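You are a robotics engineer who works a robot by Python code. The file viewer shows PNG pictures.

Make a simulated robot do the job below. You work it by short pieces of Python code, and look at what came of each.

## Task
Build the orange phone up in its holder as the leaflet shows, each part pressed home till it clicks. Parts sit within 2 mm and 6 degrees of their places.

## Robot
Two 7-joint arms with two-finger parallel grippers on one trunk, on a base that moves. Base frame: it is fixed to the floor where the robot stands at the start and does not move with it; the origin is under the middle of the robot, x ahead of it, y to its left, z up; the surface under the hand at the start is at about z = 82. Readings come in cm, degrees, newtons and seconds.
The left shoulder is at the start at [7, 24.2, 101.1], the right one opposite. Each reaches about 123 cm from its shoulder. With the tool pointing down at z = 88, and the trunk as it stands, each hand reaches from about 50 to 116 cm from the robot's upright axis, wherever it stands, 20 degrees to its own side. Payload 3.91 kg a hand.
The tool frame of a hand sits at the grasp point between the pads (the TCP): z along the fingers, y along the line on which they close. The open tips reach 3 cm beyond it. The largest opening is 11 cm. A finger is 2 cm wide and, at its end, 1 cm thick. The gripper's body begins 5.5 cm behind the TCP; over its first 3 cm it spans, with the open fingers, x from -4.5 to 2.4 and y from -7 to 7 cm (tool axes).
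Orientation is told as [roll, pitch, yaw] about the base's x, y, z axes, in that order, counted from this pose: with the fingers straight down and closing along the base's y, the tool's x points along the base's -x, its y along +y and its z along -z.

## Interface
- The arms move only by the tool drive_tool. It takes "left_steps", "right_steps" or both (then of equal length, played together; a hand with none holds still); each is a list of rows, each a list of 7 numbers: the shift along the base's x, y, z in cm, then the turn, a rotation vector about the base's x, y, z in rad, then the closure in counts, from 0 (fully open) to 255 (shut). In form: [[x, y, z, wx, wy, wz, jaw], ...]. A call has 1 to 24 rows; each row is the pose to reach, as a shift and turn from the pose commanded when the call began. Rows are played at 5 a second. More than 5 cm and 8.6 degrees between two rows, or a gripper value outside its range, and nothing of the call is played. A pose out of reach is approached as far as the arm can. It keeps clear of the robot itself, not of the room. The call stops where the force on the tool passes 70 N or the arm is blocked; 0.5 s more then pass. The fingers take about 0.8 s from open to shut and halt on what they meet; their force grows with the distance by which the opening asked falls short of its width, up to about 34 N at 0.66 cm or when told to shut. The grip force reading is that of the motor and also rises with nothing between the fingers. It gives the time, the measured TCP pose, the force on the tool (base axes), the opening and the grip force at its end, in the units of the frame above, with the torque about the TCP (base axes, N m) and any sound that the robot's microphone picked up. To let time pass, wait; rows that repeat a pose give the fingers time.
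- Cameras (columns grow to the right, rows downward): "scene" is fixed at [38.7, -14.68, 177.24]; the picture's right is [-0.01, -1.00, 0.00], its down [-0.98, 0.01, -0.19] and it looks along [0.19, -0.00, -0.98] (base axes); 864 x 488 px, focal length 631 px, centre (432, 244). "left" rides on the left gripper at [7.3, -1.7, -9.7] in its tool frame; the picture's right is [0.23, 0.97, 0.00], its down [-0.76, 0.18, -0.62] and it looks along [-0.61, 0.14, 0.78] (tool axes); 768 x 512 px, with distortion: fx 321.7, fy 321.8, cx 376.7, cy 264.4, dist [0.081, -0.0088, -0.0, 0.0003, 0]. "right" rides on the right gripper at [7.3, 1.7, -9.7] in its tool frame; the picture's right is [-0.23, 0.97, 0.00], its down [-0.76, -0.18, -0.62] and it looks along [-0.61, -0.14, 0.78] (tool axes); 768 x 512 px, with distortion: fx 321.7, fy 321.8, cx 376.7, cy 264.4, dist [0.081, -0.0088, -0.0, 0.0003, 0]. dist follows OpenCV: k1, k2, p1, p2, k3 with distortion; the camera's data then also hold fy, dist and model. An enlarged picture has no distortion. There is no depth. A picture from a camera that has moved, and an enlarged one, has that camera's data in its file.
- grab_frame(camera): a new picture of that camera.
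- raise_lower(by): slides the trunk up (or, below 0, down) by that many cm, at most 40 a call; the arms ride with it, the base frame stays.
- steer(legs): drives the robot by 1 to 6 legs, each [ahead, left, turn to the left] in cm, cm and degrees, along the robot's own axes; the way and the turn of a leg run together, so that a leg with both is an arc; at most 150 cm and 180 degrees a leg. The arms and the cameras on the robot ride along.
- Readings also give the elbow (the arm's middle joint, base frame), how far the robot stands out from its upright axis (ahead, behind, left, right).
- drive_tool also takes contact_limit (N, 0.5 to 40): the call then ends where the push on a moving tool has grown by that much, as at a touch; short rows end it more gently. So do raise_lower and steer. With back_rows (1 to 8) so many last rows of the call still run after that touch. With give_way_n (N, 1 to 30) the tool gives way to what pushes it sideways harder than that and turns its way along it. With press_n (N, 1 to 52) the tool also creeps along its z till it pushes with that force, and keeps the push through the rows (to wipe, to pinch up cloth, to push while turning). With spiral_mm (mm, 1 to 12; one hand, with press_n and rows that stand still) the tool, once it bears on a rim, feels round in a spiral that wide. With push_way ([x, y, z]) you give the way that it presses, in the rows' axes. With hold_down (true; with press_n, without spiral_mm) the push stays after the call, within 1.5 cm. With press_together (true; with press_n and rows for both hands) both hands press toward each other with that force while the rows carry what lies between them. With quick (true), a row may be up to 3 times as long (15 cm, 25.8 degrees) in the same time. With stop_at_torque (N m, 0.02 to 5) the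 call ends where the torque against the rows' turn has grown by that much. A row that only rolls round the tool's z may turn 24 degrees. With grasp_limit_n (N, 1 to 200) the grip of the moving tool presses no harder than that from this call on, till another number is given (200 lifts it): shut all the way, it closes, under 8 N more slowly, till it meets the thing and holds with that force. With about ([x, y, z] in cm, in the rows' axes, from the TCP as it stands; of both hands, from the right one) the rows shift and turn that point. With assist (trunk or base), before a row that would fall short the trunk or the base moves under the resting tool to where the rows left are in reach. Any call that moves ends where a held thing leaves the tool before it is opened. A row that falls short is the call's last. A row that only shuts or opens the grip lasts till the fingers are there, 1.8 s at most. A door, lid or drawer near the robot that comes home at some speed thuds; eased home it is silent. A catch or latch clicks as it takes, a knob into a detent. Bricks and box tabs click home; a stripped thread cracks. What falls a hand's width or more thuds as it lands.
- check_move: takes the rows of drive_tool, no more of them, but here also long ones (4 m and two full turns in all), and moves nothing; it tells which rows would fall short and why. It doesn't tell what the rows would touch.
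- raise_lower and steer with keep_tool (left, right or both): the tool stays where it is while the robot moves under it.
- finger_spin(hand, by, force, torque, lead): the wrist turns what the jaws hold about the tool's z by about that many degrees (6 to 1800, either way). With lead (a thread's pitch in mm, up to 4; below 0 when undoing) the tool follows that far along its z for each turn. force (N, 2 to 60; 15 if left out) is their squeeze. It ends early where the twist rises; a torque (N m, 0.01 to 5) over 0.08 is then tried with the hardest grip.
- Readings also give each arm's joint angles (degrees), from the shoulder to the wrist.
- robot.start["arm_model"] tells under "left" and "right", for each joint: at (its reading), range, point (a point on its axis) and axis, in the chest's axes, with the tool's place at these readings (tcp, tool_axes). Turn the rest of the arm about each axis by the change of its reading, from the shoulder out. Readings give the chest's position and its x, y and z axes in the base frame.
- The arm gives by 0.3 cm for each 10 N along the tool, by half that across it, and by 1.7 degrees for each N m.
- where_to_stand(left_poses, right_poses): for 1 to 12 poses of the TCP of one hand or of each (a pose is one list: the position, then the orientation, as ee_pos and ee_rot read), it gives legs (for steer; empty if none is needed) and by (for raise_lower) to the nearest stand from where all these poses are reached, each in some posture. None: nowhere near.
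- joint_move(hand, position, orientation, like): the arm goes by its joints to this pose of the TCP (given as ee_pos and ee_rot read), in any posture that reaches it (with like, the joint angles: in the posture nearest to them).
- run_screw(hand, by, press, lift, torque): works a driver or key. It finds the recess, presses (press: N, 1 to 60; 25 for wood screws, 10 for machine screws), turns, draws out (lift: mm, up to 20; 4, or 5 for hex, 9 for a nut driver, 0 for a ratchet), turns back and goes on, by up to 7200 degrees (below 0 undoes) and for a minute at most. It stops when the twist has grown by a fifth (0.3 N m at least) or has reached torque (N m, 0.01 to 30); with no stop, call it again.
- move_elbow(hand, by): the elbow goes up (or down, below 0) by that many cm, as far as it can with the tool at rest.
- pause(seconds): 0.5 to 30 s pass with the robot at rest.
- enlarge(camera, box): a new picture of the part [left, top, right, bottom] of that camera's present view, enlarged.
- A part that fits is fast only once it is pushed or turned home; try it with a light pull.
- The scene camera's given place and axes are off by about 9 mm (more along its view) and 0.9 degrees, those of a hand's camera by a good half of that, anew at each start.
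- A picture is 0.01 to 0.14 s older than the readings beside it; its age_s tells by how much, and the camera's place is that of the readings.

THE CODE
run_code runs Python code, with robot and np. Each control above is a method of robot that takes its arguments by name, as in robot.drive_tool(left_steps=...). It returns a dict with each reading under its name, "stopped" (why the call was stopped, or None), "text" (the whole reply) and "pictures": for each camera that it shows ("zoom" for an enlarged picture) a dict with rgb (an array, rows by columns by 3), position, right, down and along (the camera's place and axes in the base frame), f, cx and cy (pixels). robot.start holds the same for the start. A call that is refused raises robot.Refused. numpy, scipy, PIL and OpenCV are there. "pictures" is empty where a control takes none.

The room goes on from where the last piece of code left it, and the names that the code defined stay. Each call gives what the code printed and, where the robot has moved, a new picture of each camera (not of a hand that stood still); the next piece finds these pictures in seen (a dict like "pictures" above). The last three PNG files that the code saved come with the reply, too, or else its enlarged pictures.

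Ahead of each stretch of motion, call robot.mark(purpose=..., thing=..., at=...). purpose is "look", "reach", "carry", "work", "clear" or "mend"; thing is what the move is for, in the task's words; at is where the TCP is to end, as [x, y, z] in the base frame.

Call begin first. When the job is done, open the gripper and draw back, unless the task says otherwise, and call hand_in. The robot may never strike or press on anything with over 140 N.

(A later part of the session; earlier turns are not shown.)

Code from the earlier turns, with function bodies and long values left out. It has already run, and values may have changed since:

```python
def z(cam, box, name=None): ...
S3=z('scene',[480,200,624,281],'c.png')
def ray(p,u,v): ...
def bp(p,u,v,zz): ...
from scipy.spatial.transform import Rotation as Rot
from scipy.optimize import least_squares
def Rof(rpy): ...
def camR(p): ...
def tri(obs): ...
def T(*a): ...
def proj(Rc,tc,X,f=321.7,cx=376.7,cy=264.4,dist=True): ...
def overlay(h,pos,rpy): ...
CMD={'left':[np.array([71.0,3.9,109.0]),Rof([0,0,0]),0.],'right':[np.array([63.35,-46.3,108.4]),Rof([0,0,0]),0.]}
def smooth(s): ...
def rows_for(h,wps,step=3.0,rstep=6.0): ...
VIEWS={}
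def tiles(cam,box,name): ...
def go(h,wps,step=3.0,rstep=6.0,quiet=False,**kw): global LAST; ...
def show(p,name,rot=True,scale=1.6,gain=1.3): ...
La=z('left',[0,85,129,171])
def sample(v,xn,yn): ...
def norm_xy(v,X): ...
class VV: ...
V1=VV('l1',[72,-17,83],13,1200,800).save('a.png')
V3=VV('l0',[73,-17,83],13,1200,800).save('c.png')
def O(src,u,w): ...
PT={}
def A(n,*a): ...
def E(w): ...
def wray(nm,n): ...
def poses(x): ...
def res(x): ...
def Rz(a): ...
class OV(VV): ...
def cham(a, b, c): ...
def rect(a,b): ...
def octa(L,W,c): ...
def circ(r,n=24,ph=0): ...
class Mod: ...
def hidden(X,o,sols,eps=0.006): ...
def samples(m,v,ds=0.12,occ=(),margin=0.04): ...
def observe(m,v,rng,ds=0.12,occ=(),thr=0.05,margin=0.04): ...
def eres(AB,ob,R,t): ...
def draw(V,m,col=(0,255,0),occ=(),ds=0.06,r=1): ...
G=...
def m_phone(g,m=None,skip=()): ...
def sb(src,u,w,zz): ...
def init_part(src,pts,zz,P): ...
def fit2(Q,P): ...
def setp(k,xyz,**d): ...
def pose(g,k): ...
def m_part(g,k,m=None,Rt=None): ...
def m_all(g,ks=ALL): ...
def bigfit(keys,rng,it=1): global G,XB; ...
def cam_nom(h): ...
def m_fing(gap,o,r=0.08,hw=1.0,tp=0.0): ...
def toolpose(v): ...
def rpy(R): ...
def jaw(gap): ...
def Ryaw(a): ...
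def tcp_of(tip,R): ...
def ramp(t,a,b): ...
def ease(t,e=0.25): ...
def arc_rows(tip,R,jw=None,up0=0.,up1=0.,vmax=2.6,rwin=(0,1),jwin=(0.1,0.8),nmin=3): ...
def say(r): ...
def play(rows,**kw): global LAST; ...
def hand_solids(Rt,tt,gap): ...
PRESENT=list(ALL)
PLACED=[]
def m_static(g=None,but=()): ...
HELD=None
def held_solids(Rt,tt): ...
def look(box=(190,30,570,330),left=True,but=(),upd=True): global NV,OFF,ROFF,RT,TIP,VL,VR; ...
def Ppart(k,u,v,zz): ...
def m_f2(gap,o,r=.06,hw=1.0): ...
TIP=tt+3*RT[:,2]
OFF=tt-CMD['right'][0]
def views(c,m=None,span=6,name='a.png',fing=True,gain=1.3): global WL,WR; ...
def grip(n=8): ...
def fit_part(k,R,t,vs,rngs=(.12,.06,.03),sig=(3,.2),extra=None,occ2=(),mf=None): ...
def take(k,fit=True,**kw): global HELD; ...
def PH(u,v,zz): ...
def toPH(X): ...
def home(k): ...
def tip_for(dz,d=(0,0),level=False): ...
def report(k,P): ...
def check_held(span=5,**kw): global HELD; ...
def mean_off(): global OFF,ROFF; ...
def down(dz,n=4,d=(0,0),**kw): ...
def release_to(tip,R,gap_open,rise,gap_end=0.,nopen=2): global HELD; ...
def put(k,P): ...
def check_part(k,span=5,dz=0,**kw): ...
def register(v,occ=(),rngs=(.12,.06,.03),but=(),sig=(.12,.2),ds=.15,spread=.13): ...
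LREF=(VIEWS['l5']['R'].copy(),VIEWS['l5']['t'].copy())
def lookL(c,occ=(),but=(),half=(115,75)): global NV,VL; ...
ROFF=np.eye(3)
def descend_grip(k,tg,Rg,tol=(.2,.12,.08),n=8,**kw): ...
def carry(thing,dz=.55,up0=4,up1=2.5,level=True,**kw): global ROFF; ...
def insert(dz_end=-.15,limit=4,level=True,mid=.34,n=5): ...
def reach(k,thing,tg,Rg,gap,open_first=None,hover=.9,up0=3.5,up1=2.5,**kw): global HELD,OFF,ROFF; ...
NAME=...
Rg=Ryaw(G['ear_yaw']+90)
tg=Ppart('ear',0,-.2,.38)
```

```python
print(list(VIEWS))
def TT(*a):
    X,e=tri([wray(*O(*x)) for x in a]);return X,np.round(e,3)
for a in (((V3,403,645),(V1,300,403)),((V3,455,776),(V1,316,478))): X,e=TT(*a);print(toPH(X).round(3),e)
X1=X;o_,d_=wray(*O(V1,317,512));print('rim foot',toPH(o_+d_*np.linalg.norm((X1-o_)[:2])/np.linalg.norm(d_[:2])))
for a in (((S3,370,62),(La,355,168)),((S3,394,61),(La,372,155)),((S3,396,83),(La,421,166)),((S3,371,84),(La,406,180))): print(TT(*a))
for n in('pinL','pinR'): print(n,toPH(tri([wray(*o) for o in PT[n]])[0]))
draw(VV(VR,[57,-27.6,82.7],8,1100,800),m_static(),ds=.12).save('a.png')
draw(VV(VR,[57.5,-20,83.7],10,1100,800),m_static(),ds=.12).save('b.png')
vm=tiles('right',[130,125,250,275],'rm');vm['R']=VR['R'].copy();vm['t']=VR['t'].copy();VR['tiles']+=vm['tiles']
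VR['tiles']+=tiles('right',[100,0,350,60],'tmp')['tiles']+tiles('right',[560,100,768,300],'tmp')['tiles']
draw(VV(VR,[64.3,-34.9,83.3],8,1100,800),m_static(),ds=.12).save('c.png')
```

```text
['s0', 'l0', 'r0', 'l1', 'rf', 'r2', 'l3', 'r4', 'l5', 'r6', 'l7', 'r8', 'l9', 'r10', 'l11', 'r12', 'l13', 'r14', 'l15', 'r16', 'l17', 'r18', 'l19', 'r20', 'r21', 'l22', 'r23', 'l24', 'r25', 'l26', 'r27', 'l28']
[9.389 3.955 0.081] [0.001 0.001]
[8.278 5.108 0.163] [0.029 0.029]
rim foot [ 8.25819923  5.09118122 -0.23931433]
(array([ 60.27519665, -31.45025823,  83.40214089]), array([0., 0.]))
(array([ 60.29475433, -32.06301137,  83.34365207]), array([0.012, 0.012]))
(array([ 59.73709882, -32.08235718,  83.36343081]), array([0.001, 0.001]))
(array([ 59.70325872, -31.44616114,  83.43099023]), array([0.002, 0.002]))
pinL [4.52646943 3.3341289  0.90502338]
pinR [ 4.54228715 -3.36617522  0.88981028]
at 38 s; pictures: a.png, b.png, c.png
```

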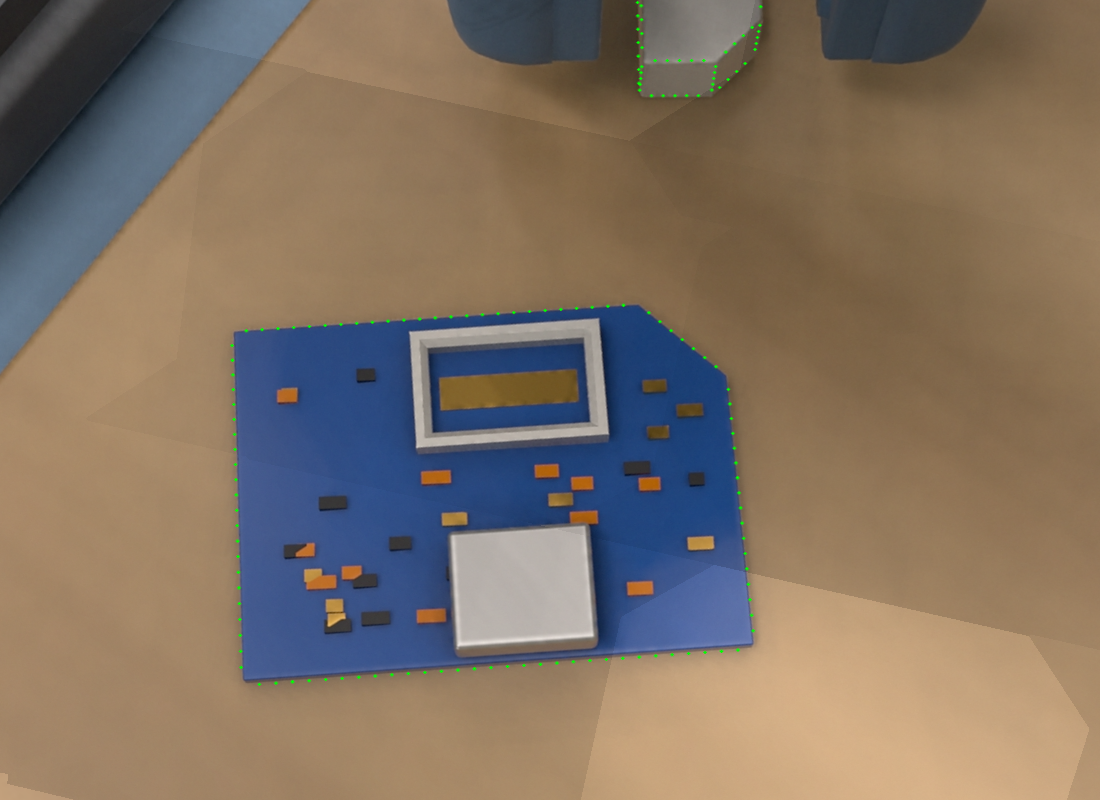

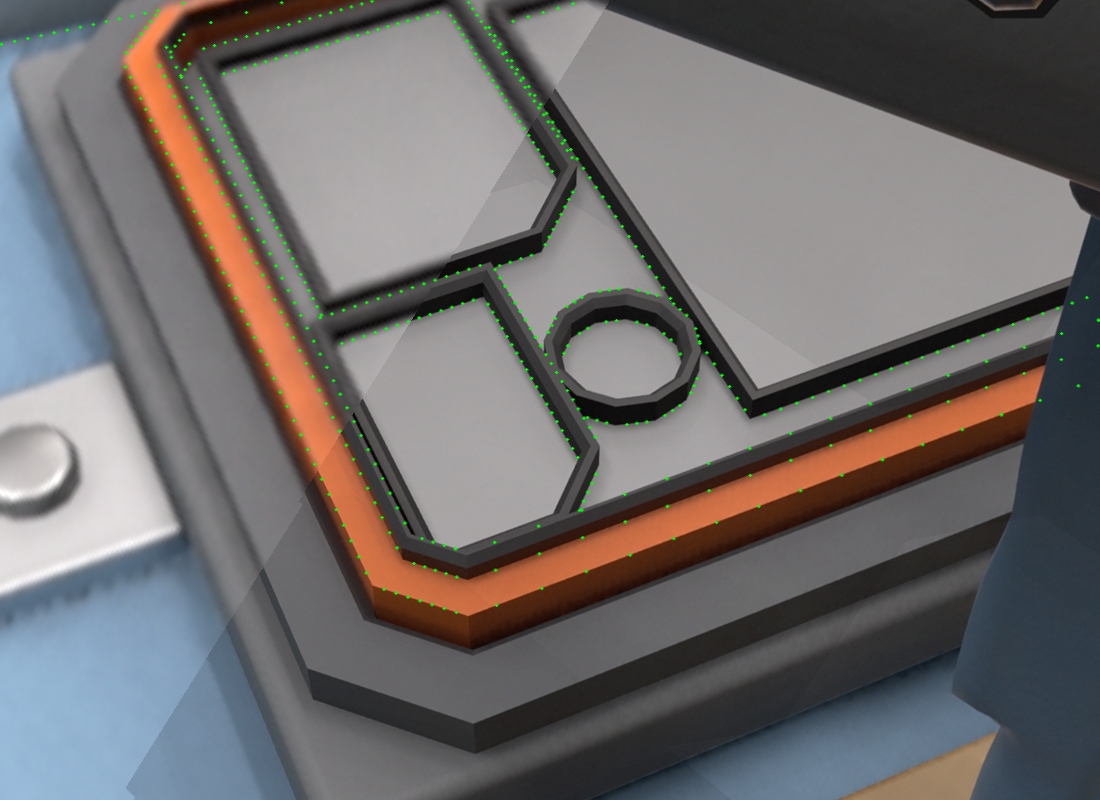

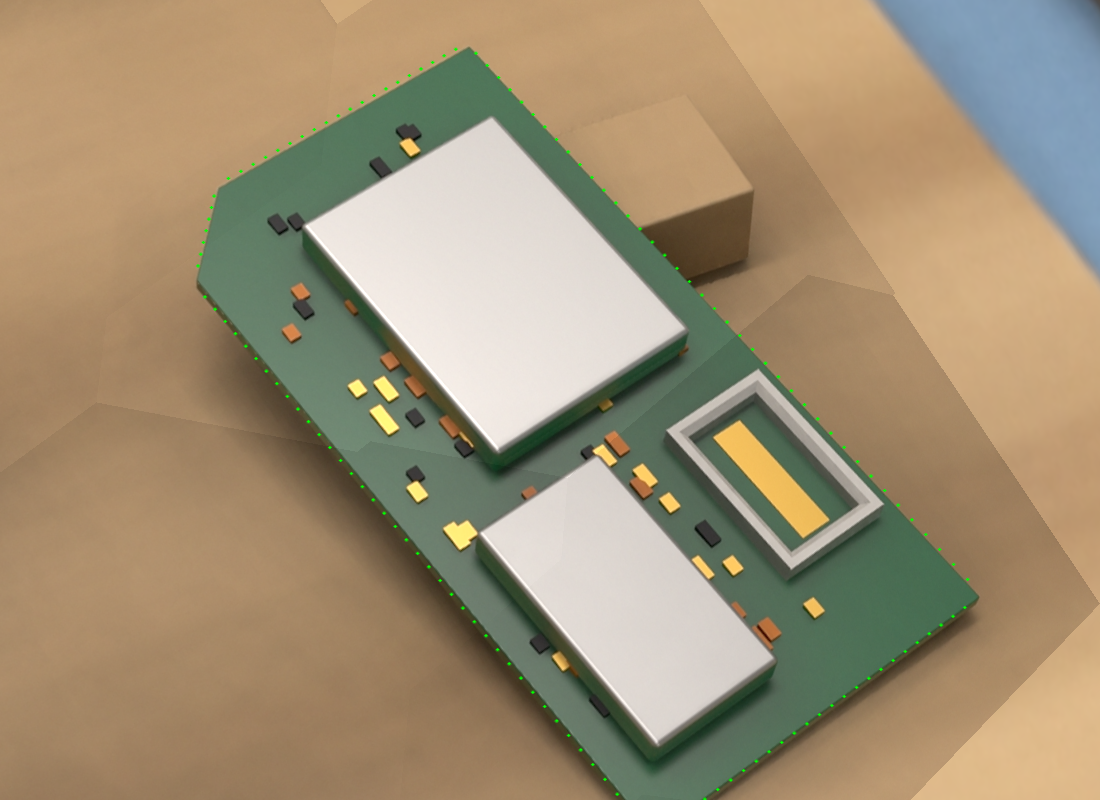

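```python
Wa=VV(VR,[57,-27.6,82.7],8,1100,800);Wc=VV(VR,[64.3,-34.9,83.3],8,1100,800);Wb=VV(VR,[57.5,-20,83.7],10,1100,800)
def onpart(V,k,u,w,zz):
    R,t=pose(G,k);o,d=V.ray(u,w);o=(o-t)@R;d=d@R;return o+d*(zz-o[2])/d[2]
COMP={'sub':['subcan','subsock'],'main':['can1','can2','msock']}
for nm,V,k,pts,h in (('subcan',Wa,'sub',[(449,532),(591,523),(598,640),(454,648)],.42),('subsock',Wa,'sub',[(409,332),(599,319),(609,435),(416,448)],.32),('can1',Wc,'main',[(302,229),(492,116),(688,330),(495,455)],.42),('can2',Wc,'main',[(476,536),(599,455),(777,657),(656,747)],.42),('msock',Wc,'main',[(667,431),(758,369),(883,504),(790,570)],.32)):
    Q=np.array([onpart(V,k,u,w,h) for u,w in pts]);c=Q.mean(0);d=np.abs(Q-c).mean(0)*2;print(nm,c.round(2),d.round(2))
    G.update({nm+'_u':c[0],nm+'_v':c[1],nm+'_a':d[0],nm+'_b':d[1],nm+'_h':h})
print(toPH(Wb.bp(307,670,G['zf']+.1)),toPH(Wb.bp(473,723,G['zf']+.1)),toPH(Wb.bp(477,753,G['zf']-.35)))
G.update(hd=.83,hc=1.09,hz=G['zf']+.1,hz0=G['zf']-.33)
setp('b3',(60.0,-31.76,2.8),a=.6,b=.62,h=.79);PRESENT.append('b3')
_mp=m_part;_mph=m_phone
def m_part(g,k,m=None,Rt=None):
    m=_mp(g,k,m,Rt)
    for c in COMP.get(k,()):
        P=rect(g[c+'_a'],g[c+'_b'])+[g[c+'_u'],g[c+'_v']];m.ring(P,g[c+'_h'],-1 if 'can' in c else 0);m.solid(P,0,g[c+'_h'])
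        m.ring(P,g[k+'_h'],1)
    return m
def m_phone(g,m=None,skip=()):
    m=_mph(g,m,skip);P=octa(g['L']+g['hd'],g['W']+g['hd'],g['hc']);m.ring(P,g['hz'],1);m.ring(P,g['hz0'],1);m.solid(P,82,g['hz0']+.3);m.solid(rect(2*(g['L']+g['hd']),2*(g['W']+g['hd'])),82,g['hz0']-.02)
    for s_ in(1,-1): m.solid(circ(.28,8)+[4.5,3.35*s_],g['zf'],g['zf']+.95)
    return m
def refit(VS,keys,rng):
    ks=[k for k in PRESENT if k not in PLACED]
    def mm(g):
        m=m_phone(g,skip=PLACED)
        for k in ks: m_part(g,k,m)
        return m
    m0=mm(G);obs={}
    for n,gap in VS.items():
        v=VIEWS[n];occ=hand_solids(*toolpose(v),gap) if gap is not None else []
        obs[n]=observe(m0,v,rng,.2,occ,margin=.15)
    B={n:(VIEWS[n]['R'].copy(),VIEWS[n]['t'].copy()) for n in VS};nv=6*len(VS)
    PP=lambda x:{n:(E(x[6*i:6*i+3])@B[n][0],B[n][1]+x[6*i+3:6*i+6]) for i,n in enumerate(VS)}
    cache={}
    def f(x):
        key=x[nv:].tobytes()
        if key not in cache:
            g=dict(G);g.update(zip(keys,x[nv:]));cache.clear();cache[key]=mm(g).arr()
        AB=cache[key];P=PP(x);r=np.concatenate([.4*eres(AB,obs[n],*P[n]) for n in VS])
        return np.r_[np.sign(r)*np.sqrt(np.log1p(r*r)),x[:nv]/(([.005]*3+[.3]*3)*len(VS)),(x[nv:]-x0[nv:])/.3]
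    x0=np.r_[np.zeros(nv),[G[k] for k in keys]];s=least_squares(f,x0,x_scale='jac',max_nfev=10);G.update(zip(keys,s.x[nv:]))
    for n,(R_,t_) in PP(s.x).items(): VIEWS[n]['R']=R_;VIEWS[n]['t']=t_
    AB=mm(G).arr();print({n:(len(obs[n]['I']),round(float(10*np.median(np.abs(eres(AB,obs[n],VIEWS[n]['R'],VIEWS[n]['t'])/obs[n]['w']))),3)) for n in VS})
G_old=dict(G);l1old=(VIEWS['l1']['R'].copy(),VIEWS['l1']['t'].copy())
keys=[k for k in G if k not in('px','py','pyaw','zf','L','mot_yaw','zb') and 'gold' not in k and 'blue' not in k]
VS=dict(s0=None,l0=None,l1=None,r0=11,r2=2.12,r4=2.12,r8=1.53,r16=.05,r18=1.79,r20=1.79,r27=1.43)
for rng in(.08,.05,.035): refit(VS,keys,rng)
print({k:(round(float(G[k]),3),round(float(G[k]-G_old[k]),3)) for k in keys})
for n in VS:
    if 'tool_read' in VIEWS[n]: Rt,tt=toolpose(VIEWS[n]);Rr,tr=VIEWS[n]['tool_read'];print(n,(tt-tr).round(3),(Rot.from_matrix(Rt@Rr.T).as_rotvec()*57.3).round(2))
LREF=(VIEWS['l1']['R']@l1old[0].T@LREF[0],LREF[1]+VIEWS['l1']['t']-l1old[1])
look();tg=Ppart('ear',0,-.2,.38);print('err',(TIP-tg).round(3));views(tg+[0,0,.4],m_static(),name='b.png')
draw(VV('l1',[59,-29,83],15,1400,800),m_static(),ds=.1).save('a.png')
```

```text
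subcan [-0.82 -0.21  0.42] [0.83 0.99 0.  ]
subsock [ 0.69 -0.21  0.32] [0.88 1.38 0.  ]
can1 [-0.17 -0.95  0.42] [1.78 2.36 0.  ]
can2 [0.67 1.64 0.42] [1.09 1.95 0.  ]
msock [-0.87  1.44  0.32] [0.88 1.37 0.  ]
[-9.42400572 -3.95403093  0.1       ] [-8.39005655 -4.96176388  0.1       ] [-8.37945086 -4.98474218 -0.35      ]
{'s0': (2209, 0.065), 'l0': (425, 0.016), 'l1': (2017, 0.046), 'r0': (1132, 0.041), 'r2': (548, 0.038), 'r4': (432, 0.037), 'r8': (411, 0.015), 'r16': (402, 0.015), 'r18': (386, 0.042), 'r20': (366, 0.036), 'r27': (910, 0.036)}
{'s0': (2198, 0.06), 'l0': (426, 0.014), 'l1': (2018, 0.036), 'r0': (1128, 0.026), 'r2': (545, 0.02), 'r4': (437, 0.018), 'r8': (410, 0.011), 'r16': (403, 0.011), 'r18': (386, 0.029), 'r20': (369, 0.024), 'r27': (886, 0.031)}
{'s0': (2197, 0.059), 'l0': (424, 0.011), 'l1': (2011, 0.035), 'r0': (1120, 0.023), 'r2': (545, 0.019), 'r4': (439, 0.018), 'r8': (411, 0.009), 'r16': (403, 0.009), 'r18': (388, 0.031), 'r20': (369, 0.025), 'r27': (922, 0.033)}
{'zo': (84.078, -0.002), 'zl': (84.321, -0.003), 'zp': (83.961, -0.003), 'W': (4.197, 0.002), 'c': (0.6, 0.002), 'wl': (0.323, 0.0), 'wi': (0.426, 0.003), 'wp': (0.141, 0.003), 'zm': (82.575, -0.007), 'p_ear_u': (7.395, -0.002), 'p_ear_v': (-1.149, 0.001), 'p_ear_a': (1.228, 0.003), 'p_ear_b': (1.827, 0.002), 'p_ear_c': (0.445, 0.001), 'p_F_u': (7.296, -0.002), 'p_F_v': (-2.898, 0.003), 'p_F_a': (1.328, 0.003), 'p_F_b': (1.329, -0.001), 'p_F_c': (0.447, -0.007), 'p_main_u': (4.499, -0.001), 'p_main_v': (-0.002, -0.001), 'p_main_a': (3.324, 0.001), 'p_main_b': (6.321, 0.002), 'p_main_c': (0.696, 0.002), 'p_bat_u': (-1.1, -0.003), 'p_bat_v': (-0.001, -0.0), 'p_bat_a': (7.533, 0.007), 'p_bat_b': (6.12, -0.003), 'p_bat_c': (0.796, -0.0), 'p_sub_u': (-6.496, -0.002), 'p_sub_v': (1.597,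 0.01), 'p_sub_a': (2.933, 0.002), 'p_sub_b': (3.922, 0.017), 'p_sub_c': (0.707, 0.007), 'p_spk_u': (-7.24, 0.003), 'p_spk_v': (-2.046, 0.004), 'p_spk_a': (1.804, -0.016), 'p_spk_b': (3.035, 0.009), 'p_spk_c': (0.596, 0.002), 'p_mot_u': (-5.651, -0.008), 'p_mot_v': (-1.993, 0.007), 'p_mot_r': (0.721, 0.002), 'F_x': (73.618, 0.0), 'F_y': (-31.723, -0.004), 'F_yaw': (-20.194, 0.076), 'F_a': (0.989, 0.001), 'F_b': (0.977, -0.003), 'F_c': (0.334, -0.002), 'F_h': (0.691, 0.009), 'ear_x': (60.246, 0.006), 'ear_y': (-26.496, -0.013), 'ear_yaw': (-51.695, -0.056), 'ear_a': (0.898, 0.006), 'ear_b': (1.49, 0.006), 'ear_c': (0.352, 0.01), 'ear_h': (0.589, -0.003), 'spk_x': (72.66, 0.003), 'spk_y': (-36.186, -0.005), 'spk_yaw': (-56.599, 0.058), 'spk_a': (1.494, -0.009), 'spk_b': (2.682, -0.006), 'spk_c': (0.496, -0.007), 'spk_h': (0.782, 0.009), 'mot_x': (69.552, -0.008), 'mot_y': (-25.45, -0.011), 'mot_r': (0.522, -0.002), 'mot_h': (0.465, 0.016), 'sub_x': (56.226, 0.009), 'sub_y': (-27.647, -0.011), 'sub_yaw': (42.375, 0.04), 'sub_a': (2.596, -0.004), 'sub_b': (3.594, -0.003), 'sub_c': (0.603, 0.003), 'sub_h': (0.12, -0.0), 'sh_x': (55.868, 0.003), 'sh_y': (-34.845, -0.003), 'sh_yaw': (23.248, -0.02), 'sh_a': (2.162, 0.009), 'sh_b': (7.304, 0.0), 'sh_h': (0.162, 0.004), 'b1_x': (71.978, -0.01), 'b1_y': (-31.173, -0.003), 'b1_yaw': (2.551, -0.201), 'b1_a': (0.994, 0.007), 'b1_b': (4.981, -0.005), 'b1_h': (0.81, 0.022), 'b2_x': (65.845, 0.004), 'b2_y': (-28.275, -0.007), 'b2_yaw': (2.762, -0.005), 'b2_a': (1.385, 0.002), 'b2_b': (4.382, -0.001), 'b2_h': (0.79, 0.005), 'bat_x': (56.368, 0.003), 'bat_y': (-8.375, -0.006), 'bat_yaw': (-2.39, 0.013), 'bat_a': (7.15, 0.002), 'bat_b': (5.725, 0.007), 'bat_c': (0.695, 0.005), 'bat_h': (0.909, -0.005), 'cov_x': (63.012, 0.001), 'cov_y': (1.528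, -0.001), 'cov_yaw': (2.04, -0.008), 'cov_h': (0.896, -0.002), 'zt': (82.027, -0.013), 'main_x': (64.309, -0.011), 'main_y': (-34.931, -0.017), 'main_yaw': (106.263, 0.019), 'main_a': (2.989, 0.009), 'main_b': (5.998, 0.005), 'main_c': (0.609, 0.008), 'main_h': (0.009, -0.111), 'main_z': (83.264, 0.104), 'main_rx': (-9.74, 0.173), 'main_ry': (2.428, -0.28), 'subcan_u': (-0.835, -0.013), 'subcan_v': (-0.2, 0.009), 'subcan_a': (0.807, -0.018), 'subcan_b': (0.94, -0.052), 'subcan_h': (0.425, 0.005), 'subsock_u': (0.7, 0.011), 'subsock_v': (-0.198, 0.008), 'subsock_a': (0.879, -0.001), 'subsock_b': (1.381, 0.002), 'subsock_h': (0.306, -0.014), 'can1_u': (-0.187, -0.015), 'can1_v': (-0.988, -0.042), 'can1_a': (1.74, -0.04), 'can1_b': (2.356, -0.004), 'can1_h': (0.324, -0.096), 'can2_u': (0.659, -0.013), 'can2_v': (1.606, -0.035), 'can2_a': (1.045, -0.042), 'can2_b': (1.943, -0.003), 'can2_h': (0.319, -0.101), 'msock_u': (-0.897, -0.029), 'msock_v': (1.405, -0.037), 'msock_a': (0.88, 0.002), 'msock_b': (1.382, 0.01), 'msock_h': (0.194, -0.126), 'hd': (0.729, -0.101), 'hc': (1.019, -0.071), 'hz': (83.754, -0.027), 'hz0': (83.256, -0.094), 'b3_x': (60.011, 0.011), 'b3_y': (-31.761, -0.001), 'b3_yaw': (2.788, -0.012), 'b3_a': (0.59, -0.01), 'b3_b': (0.586, -0.034), 'b3_h': (0.794, 0.004)}
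r2 [0.056 0.348 0.149] [-0.01 -0.05  0.  ]
r4 [0.011 0.445 0.07 ] [ 0.12  0.   -0.02]
r8 [0.082 0.272 0.08 ] [0.03 0.   0.02]
r16 [0.049 0.346 0.134] [-0.01 -0.06  0.05]
r18 [ 0.121  0.384 -0.011] [-0.02 -0.02 -0.07]
r20 [0.017 0.306 0.089] [-0.08  0.04 -0.04]
r27 [0.18  0.355 0.153] [ 0.07 -0.2  -0.02]
 reg right [343, 343, 117, 108, 96] 705 inl 0.88 med mm 0.037 [ 0.02 -0.2  -0.04] [0.02 0.03 0.03]
 tip [ 60.186 -26.544  83.787] rpy [-0.04 -0.08 38.47] | vs cmd [0.127 0.469 0.114] [ 0.02 -0.09  0.1 ] | vs cam read [0.181 0.36  0.151] | vs ee [0.092 0.365 0.067]
 reg left [753, 751, 754, 750, 756] 1638 inl 0.79 med mm 0.051 [ 0.07  0.02 -0.  ] [ 0.02 -0.04  0.04]
err [0.098 0.076 0.832]
at 38 s; pictures: b.png, a.png
```

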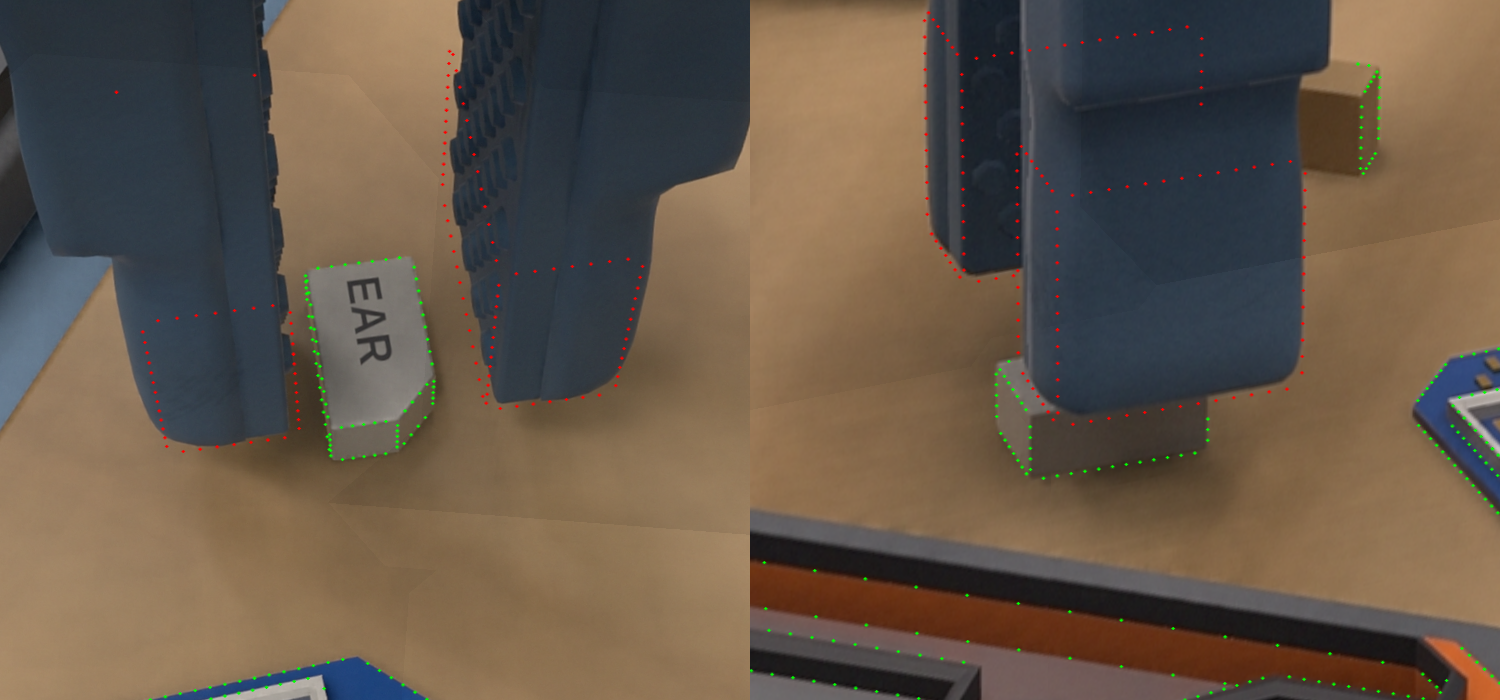

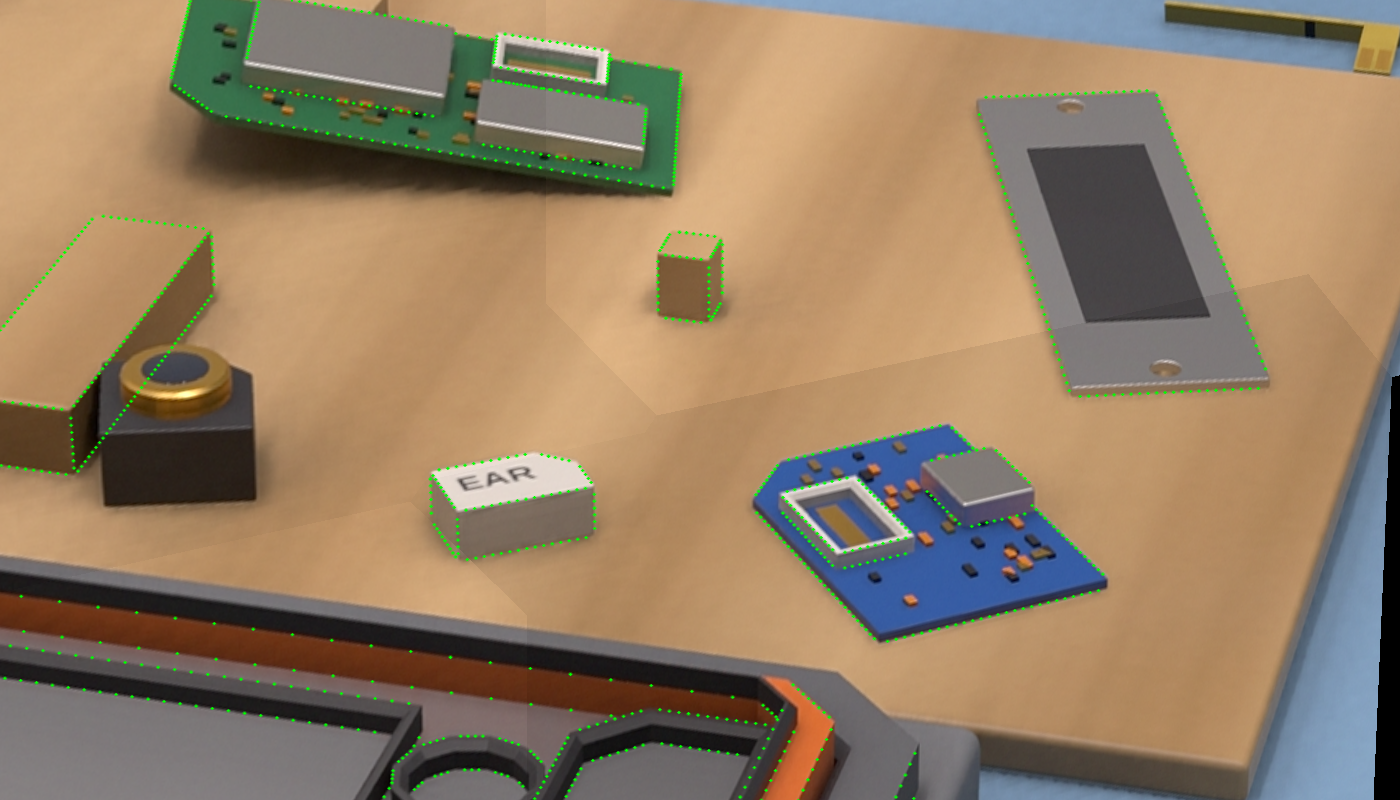

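```python
R_,t_=pose(G,'main');dh=.12-G['main_h'];put('main',(R_,t_-R_[:,2]*dh))
for k in('main','can1','can2','msock'): G[k+'_h']+=dh
def m_part(g,k,m=None,Rt=None):
    if k=='main':
        m=(m or Mod()).at(*(Rt or pose(g,k)));P=cham(g['main_a'],g['main_b'],g['main_c']);m.ring(P,.12);m.solid(P,0,.12)
    else: m=_mp(g,k,m,Rt)
    for c in COMP.get(k,()):
        P=rect(g[c+'_a'],g[c+'_b'])+[g[c+'_u'],g[c+'_v']];m.ring(P,g[c+'_h'],-1 if 'can' in c else 0);m.solid(P,0,g[c+'_h'])
        m.ring(P,g[k+'_h'],1)
    return m
descend_grip('ear',tg,Rg)
```

```text
time_s: 39.3 | ee_pos: [59.94, -27.0, 85.84] | ee_rot: [0.1, 0.1, 38.5] | wrist_force: [-1.0, -0.7, -0.3] | ft_torque: [-0.02, 0.02, 0.01] | finger_gap: 1.43 | finger_force: 0.0 | joint angles: [-46.9, 125.8, 44.4, 127.9, 104.1, -69.3, 22.8] | right joints allow a turn about the tool's z of: [160.0, -190.0]
 reg right [285, 283, 83, 87, 48] 586 inl 0.89 med mm 0.036 [-0.03 -0.14  0.07] [ 0.06  0.09 -0.05]
 tip [ 60.073 -26.723  82.963] rpy [0.000e+00 3.000e-02 3.853e+01] | vs cmd [0.112 0.367 0.103] [ 0.   -0.06  0.27] | vs cam read [0.218 0.436 0.081] | vs ee [0.134 0.278 0.123]
 err in tool axes [ 0.076 -0.071 -0.008]
time_s: 40.3 | ee_pos: [59.97, -27.04, 85.99] | ee_rot: [0.2, 0.1, 37.9] | wrist_force: [0.1, 0.8, -0.1] | mean force: [-0.1, 0.12, -0.12] | ft_torque: [-0.02, -0.01, -0.01] | finger_gap: 0.86 | finger_force: 6.1 | joint angles: [-46.8, 125.7, 44.3, 127.8, 104.3, -69.3, 23.2] | right joints allow a turn about the tool's z of: [160.0, -190.0]
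 reg right [62, 55, 94, 83, 302] 611 inl 0.89 med mm 0.034 [-0.02 -0.15 -0.02] [-0.17 -0.17 -0.  ]
 tip [ 60.06  -26.788  82.974] rpy [ 0.09  0.04 38.02] | vs cmd [0.103 0.299 0.113] [ 0.06 -0.   -0.23] | vs cam read [0.028 0.198 0.118] | vs ee [ 0.095  0.25  -0.016]
 reg left [716, 717, 718, 721, 718] 1634 inl 0.78 med mm 0.058 [ 0.06  0.01 -0.  ] [ 0.01 -0.04  0.03]
 fit ear [('right', 53, 53, 0.021), ('left', 51, 52, 0.036)] moved [-0.78 -0.11  0.08] [ 0.053 -0.107  0.067] sd [0.85 1.06 0.62] [0.006 0.007 0.01 ]
 in tool [-0.299 -0.006  3.332]
at 40 s; pictures: scene, right, a.png
```

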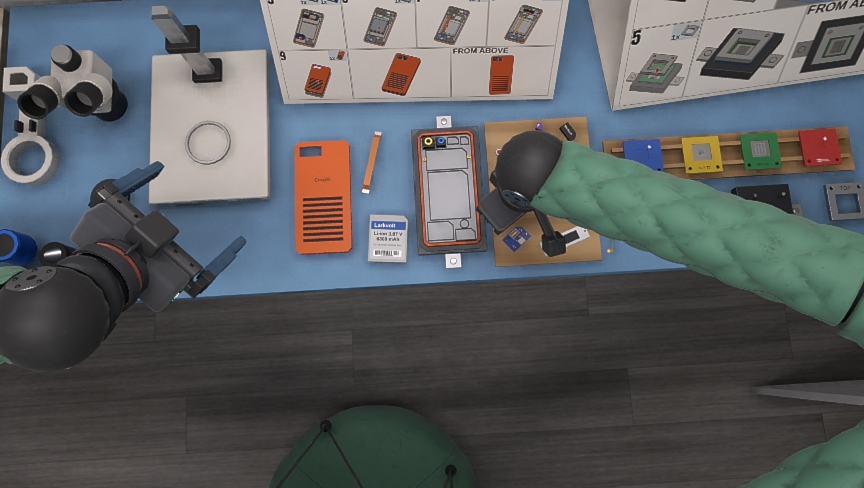

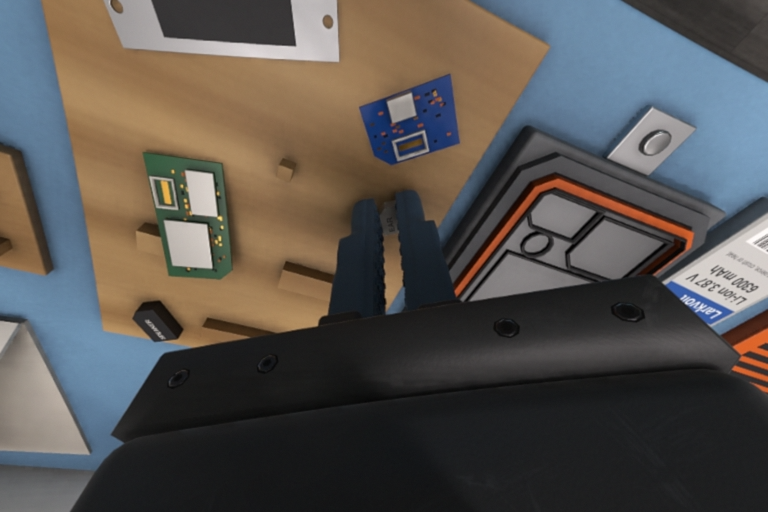

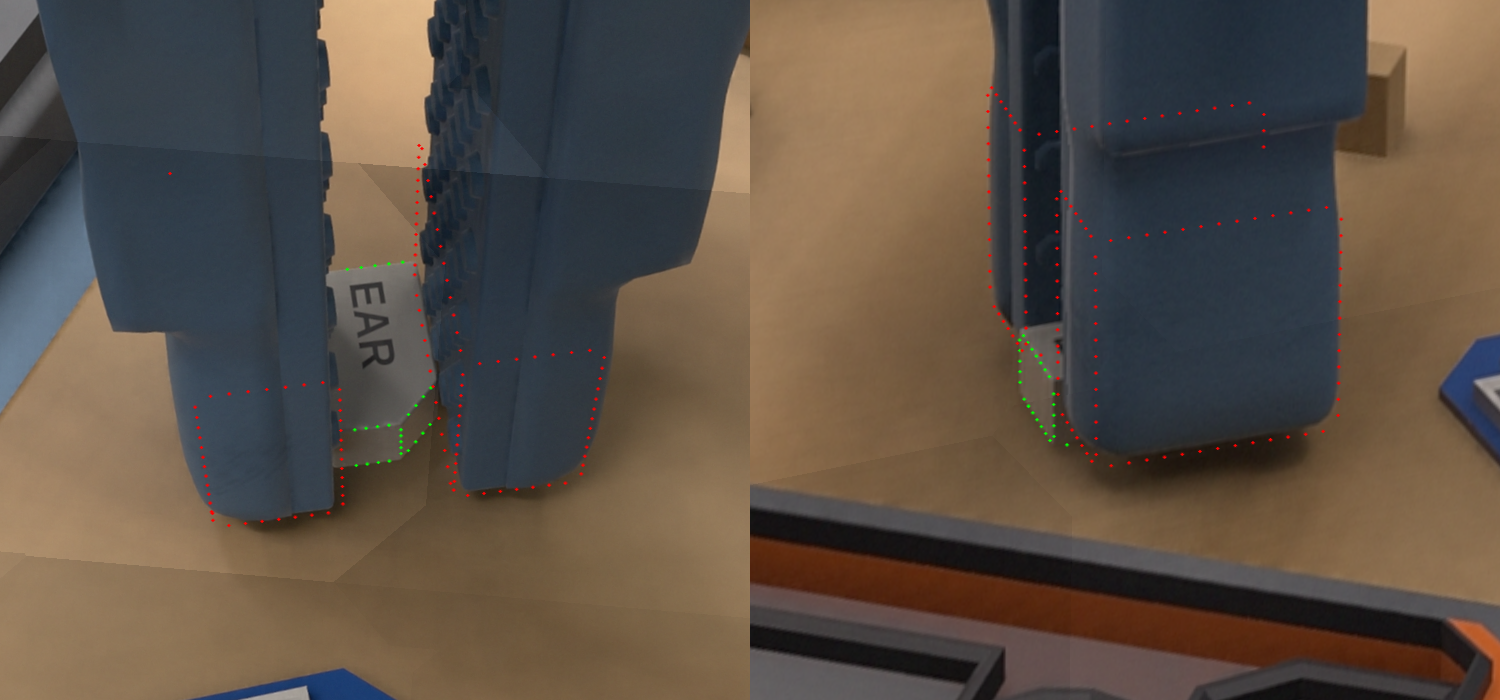

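```python
P_=carry('earpiece',dz=.68)
```

```text
12 [ 0.   0.  92.4] every row is in reach
time_s: 43.1 | ee_pos: [71.2, -18.85, 87.48] | ee_rot: [0.1, -0.2, 92.4] | wrist_force: [0.2, -0.4, -0.5] | ft_torque: [0.01, 0.0, -0.01] | finger_gap: 0.86 | finger_force: 6.1 | joint angles: [-57.1, 137.6, 55.2, 112.8, 108.3, -71.0, -32.3] | right joints allow a turn about the tool's z of: [210.0, -140.0]
 reg right [194, 179, 135, 119, 263] 477 inl 0.86 med mm 0.019 [0.02 0.03 0.03] [-0.09  0.01 -0.03]
 tip [ 71.211 -18.449  84.585] rpy [ 7.000e-02 -2.300e-01  9.249e+01] | vs cmd [0.052 0.487 0.006] [0.23 0.08 0.05] | vs cam read [0.011 0.316 0.079] | vs ee [0.016 0.389 0.105]
 reg left [540, 538, 542, 541, 541] 1228 inl 0.75 med mm 0.053 [0.02 0.05 0.01] [0.03 0.04 0.02]
 fit ear [('right', 51, 53, 0.021), ('left', 33, 33, 0.043)] moved [ 0.18 -0.05  0.21] [ 0.001  0.01  -0.018] sd [0.62 1.17 0.59] [0.007 0.006 0.009]
 in tool [-0.31  -0.008  3.35 ] tip in phone [ 7.342 -1.246  0.904]
 ear vs home: duvz [-0.044  0.215  0.555] rot [ 0.05 -0.76  0.26]
at 43 s; pictures: scene, right, a.png
```

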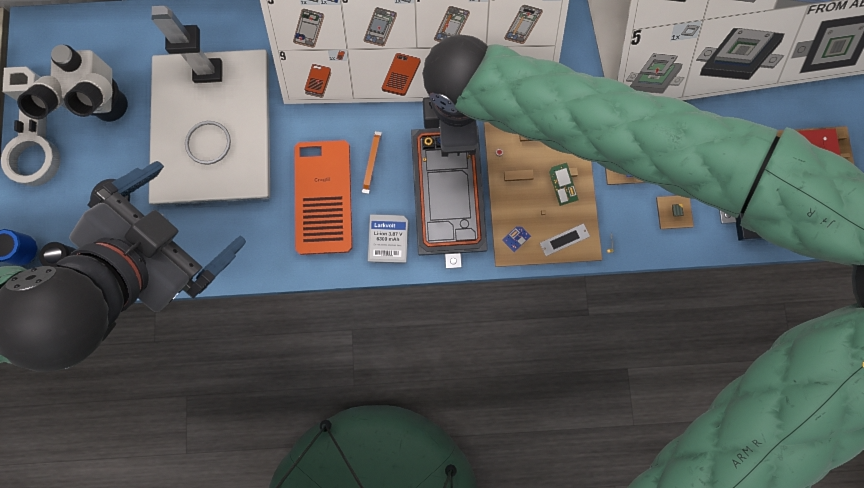

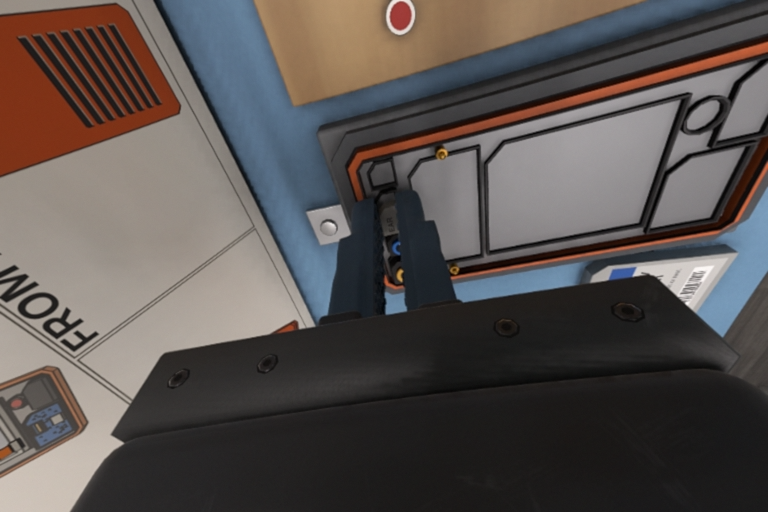

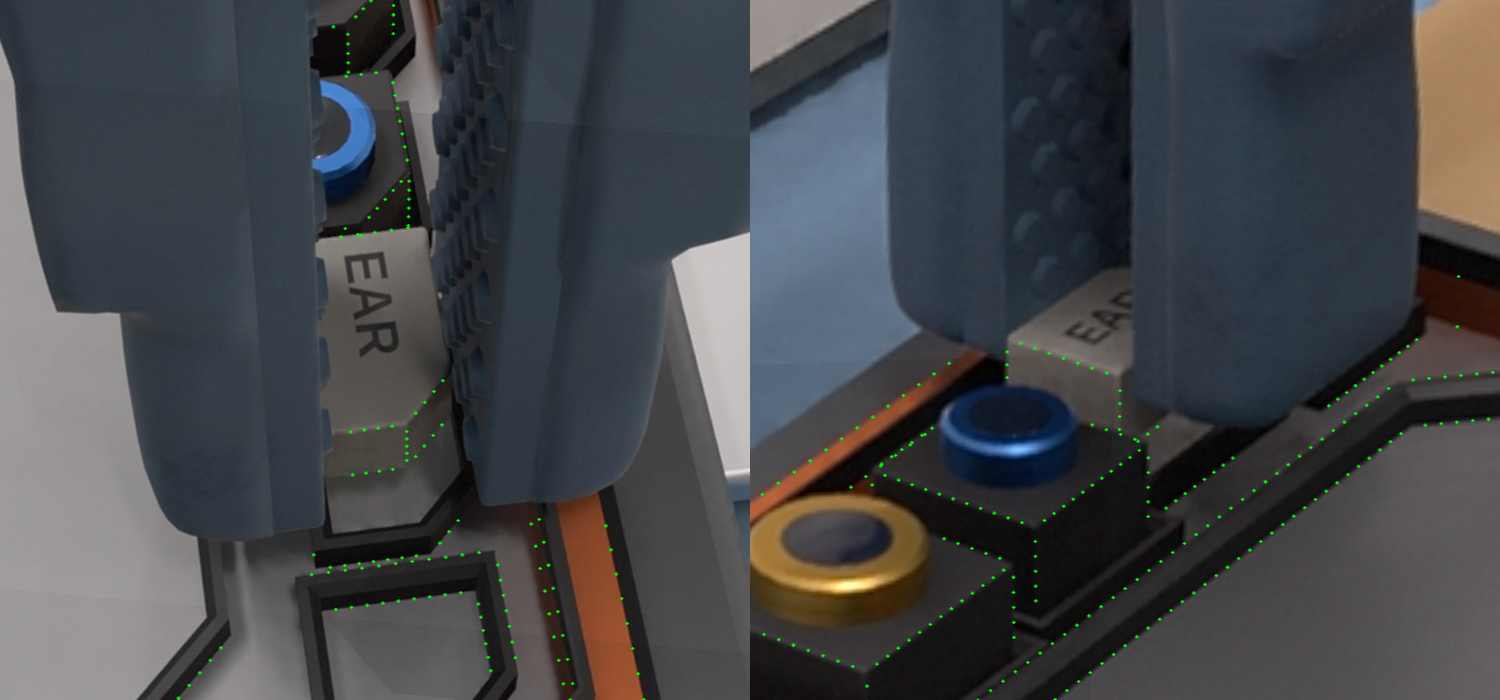

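```python
OFF=np.array([.05,.45,.04]);tp,Rp=tip_for(0.36,level=True);play(arc_rows(tp,Rp,nmin=4));look();P_=check_held(rngs=(.06,.04,.025),sig=(2,.08))
```

```text
time_s: 44.2 | ee_pos: [71.13, -18.95, 87.35] | ee_rot: [0.3, 0.4, 92.1] | wrist_force: [-0.7, -0.7, 0.2] | ft_torque: [0.0, -0.01, -0.01] | finger_gap: 0.86 | finger_force: 6.4 | joint angles: [-57.0, 137.8, 54.9, 112.8, 108.1, -71.2, -32.2] | right joints allow a turn about the tool's z of: [210.0, -140.0]
 reg right [215, 217, 158, 78, 46] 441 inl 0.82 med mm 0.019 [0.1  0.05 0.08] [0.09 0.07 0.01]
 tip [ 71.198 -18.588  84.462] rpy [ 0.17  0.33 92.43] | vs cmd [-0.007  0.54   0.111] [-0.1   0.24  0.24] | vs cam read [0.145 0.399 0.12 ] | vs ee [0.077 0.379 0.112]
 reg left [519, 518, 520, 521, 522] 1210 inl 0.73 med mm 0.054 [0.01 0.05 0.02] [0.02 0.05 0.03]
 fit ear [('right', 35, 53, 0.024), ('left', 31, 31, 0.045)] moved [ 0.12 -0.19 -0.08] [-0.001  0.001 -0.003] sd [0.57 1.07 0.65] [0.008 0.006 0.009]
 in tool [-0.312 -0.008  3.353] tip in phone [ 7.322 -1.384  0.782]
 ear vs home: duvz [-0.063  0.075  0.426] rot [-0.4  -0.85  0.12]
at 44 s; pictures: scene, a.png
```

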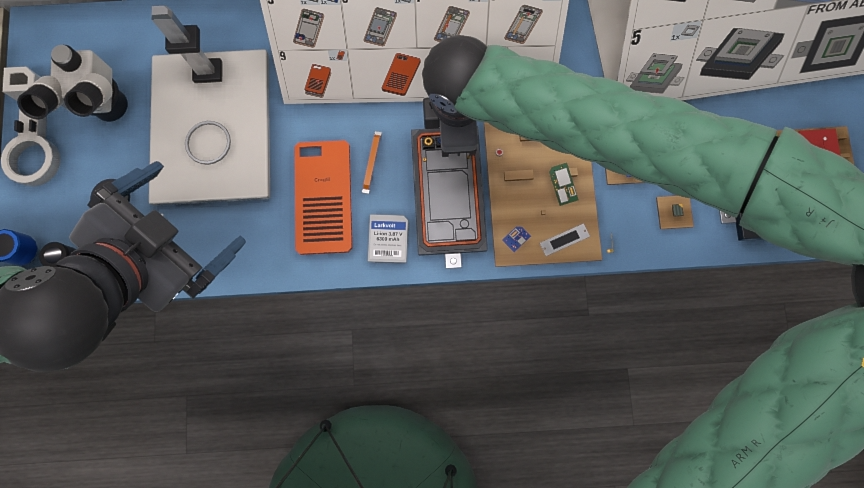

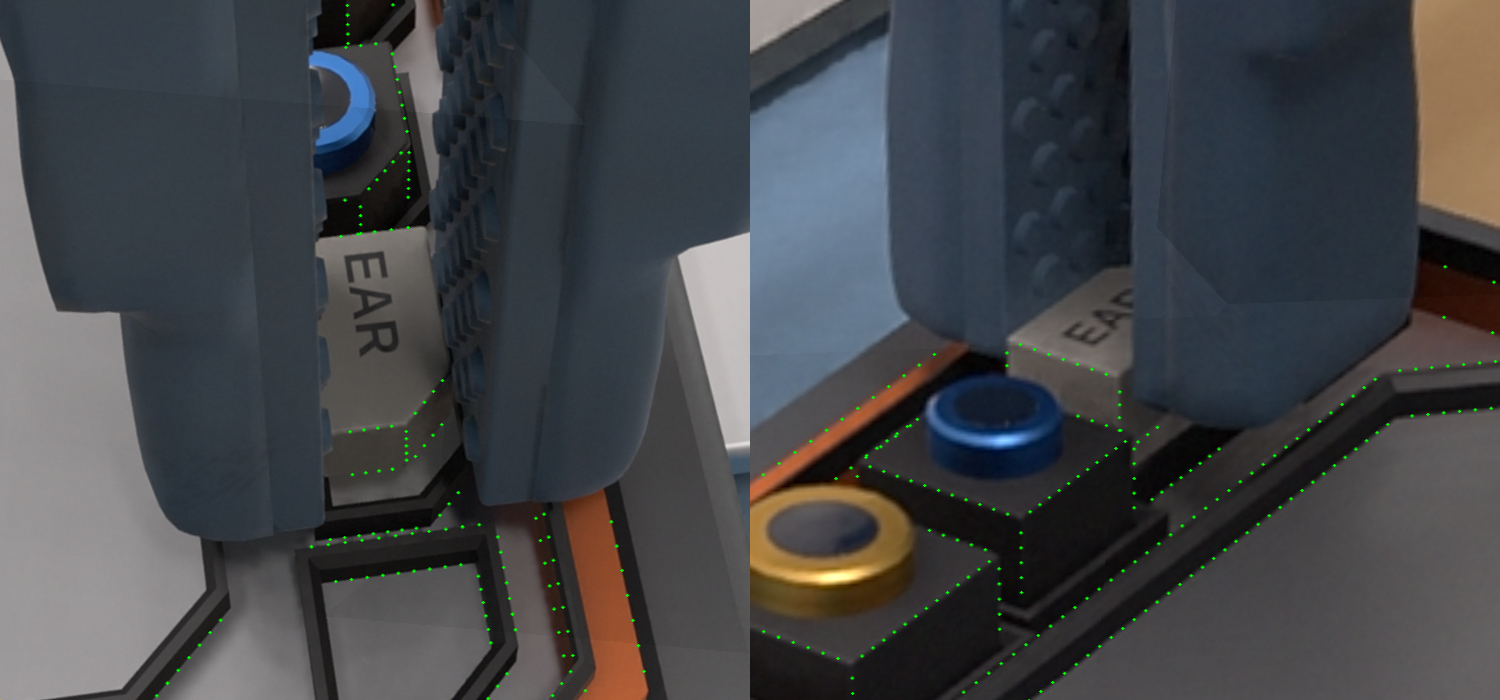

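```python
down(.13,4,(.055,-.065));look();P_=check_held(rngs=(.04,.025),sig=(2,.05))
```

```text
time_s: 45.4 | ee_pos: [71.17, -19.2, 87.32] | ee_rot: [0.3, 0.4, 92.1] | wrist_force: [-1.0, -0.2, -0.3] | ft_torque: [0.0, 0.01, 0.01] | finger_gap: 0.86 | finger_force: 6.2 | joint angles: [-57.1, 137.7, 54.8, 112.7, 108.0, -71.2, -32.3] | right joints allow a turn about the tool's z of: [210.0, -140.0]
 reg right [179, 116, 137, 159, 216] 443 inl 0.73 med mm 0.024 [ 0.15  0.01 -0.02] [-0.11 -0.09  0.  ]
 tip [ 71.285 -18.739  84.358] rpy [ 0.13  0.15 92.44] | vs cmd [0.02  0.442 0.137] [0.07 0.21 0.25] | vs cam read [-0.004  0.285  0.13 ] | vs ee [0.122 0.47  0.038]
 reg left [511, 511, 511, 511, 512] 1205 inl 0.73 med mm 0.055 [0.01 0.05 0.01] [0.01 0.04 0.03]
 fit ear [('right', 50, 53, 0.021), ('left', 32, 32, 0.055)] moved [-0.   -0.21 -0.36] [-0.001 -0.015  0.021] sd [0.52 0.87 0.57] [0.006 0.006 0.009]
 in tool [-0.297 -0.008  3.333] tip in phone [ 7.402 -1.539  0.678]
 ear vs home: duvz [ 0.016 -0.093  0.344] rot [-0.24 -1.1  -0.23]
at 45 s; pictures: scene, a.png
```

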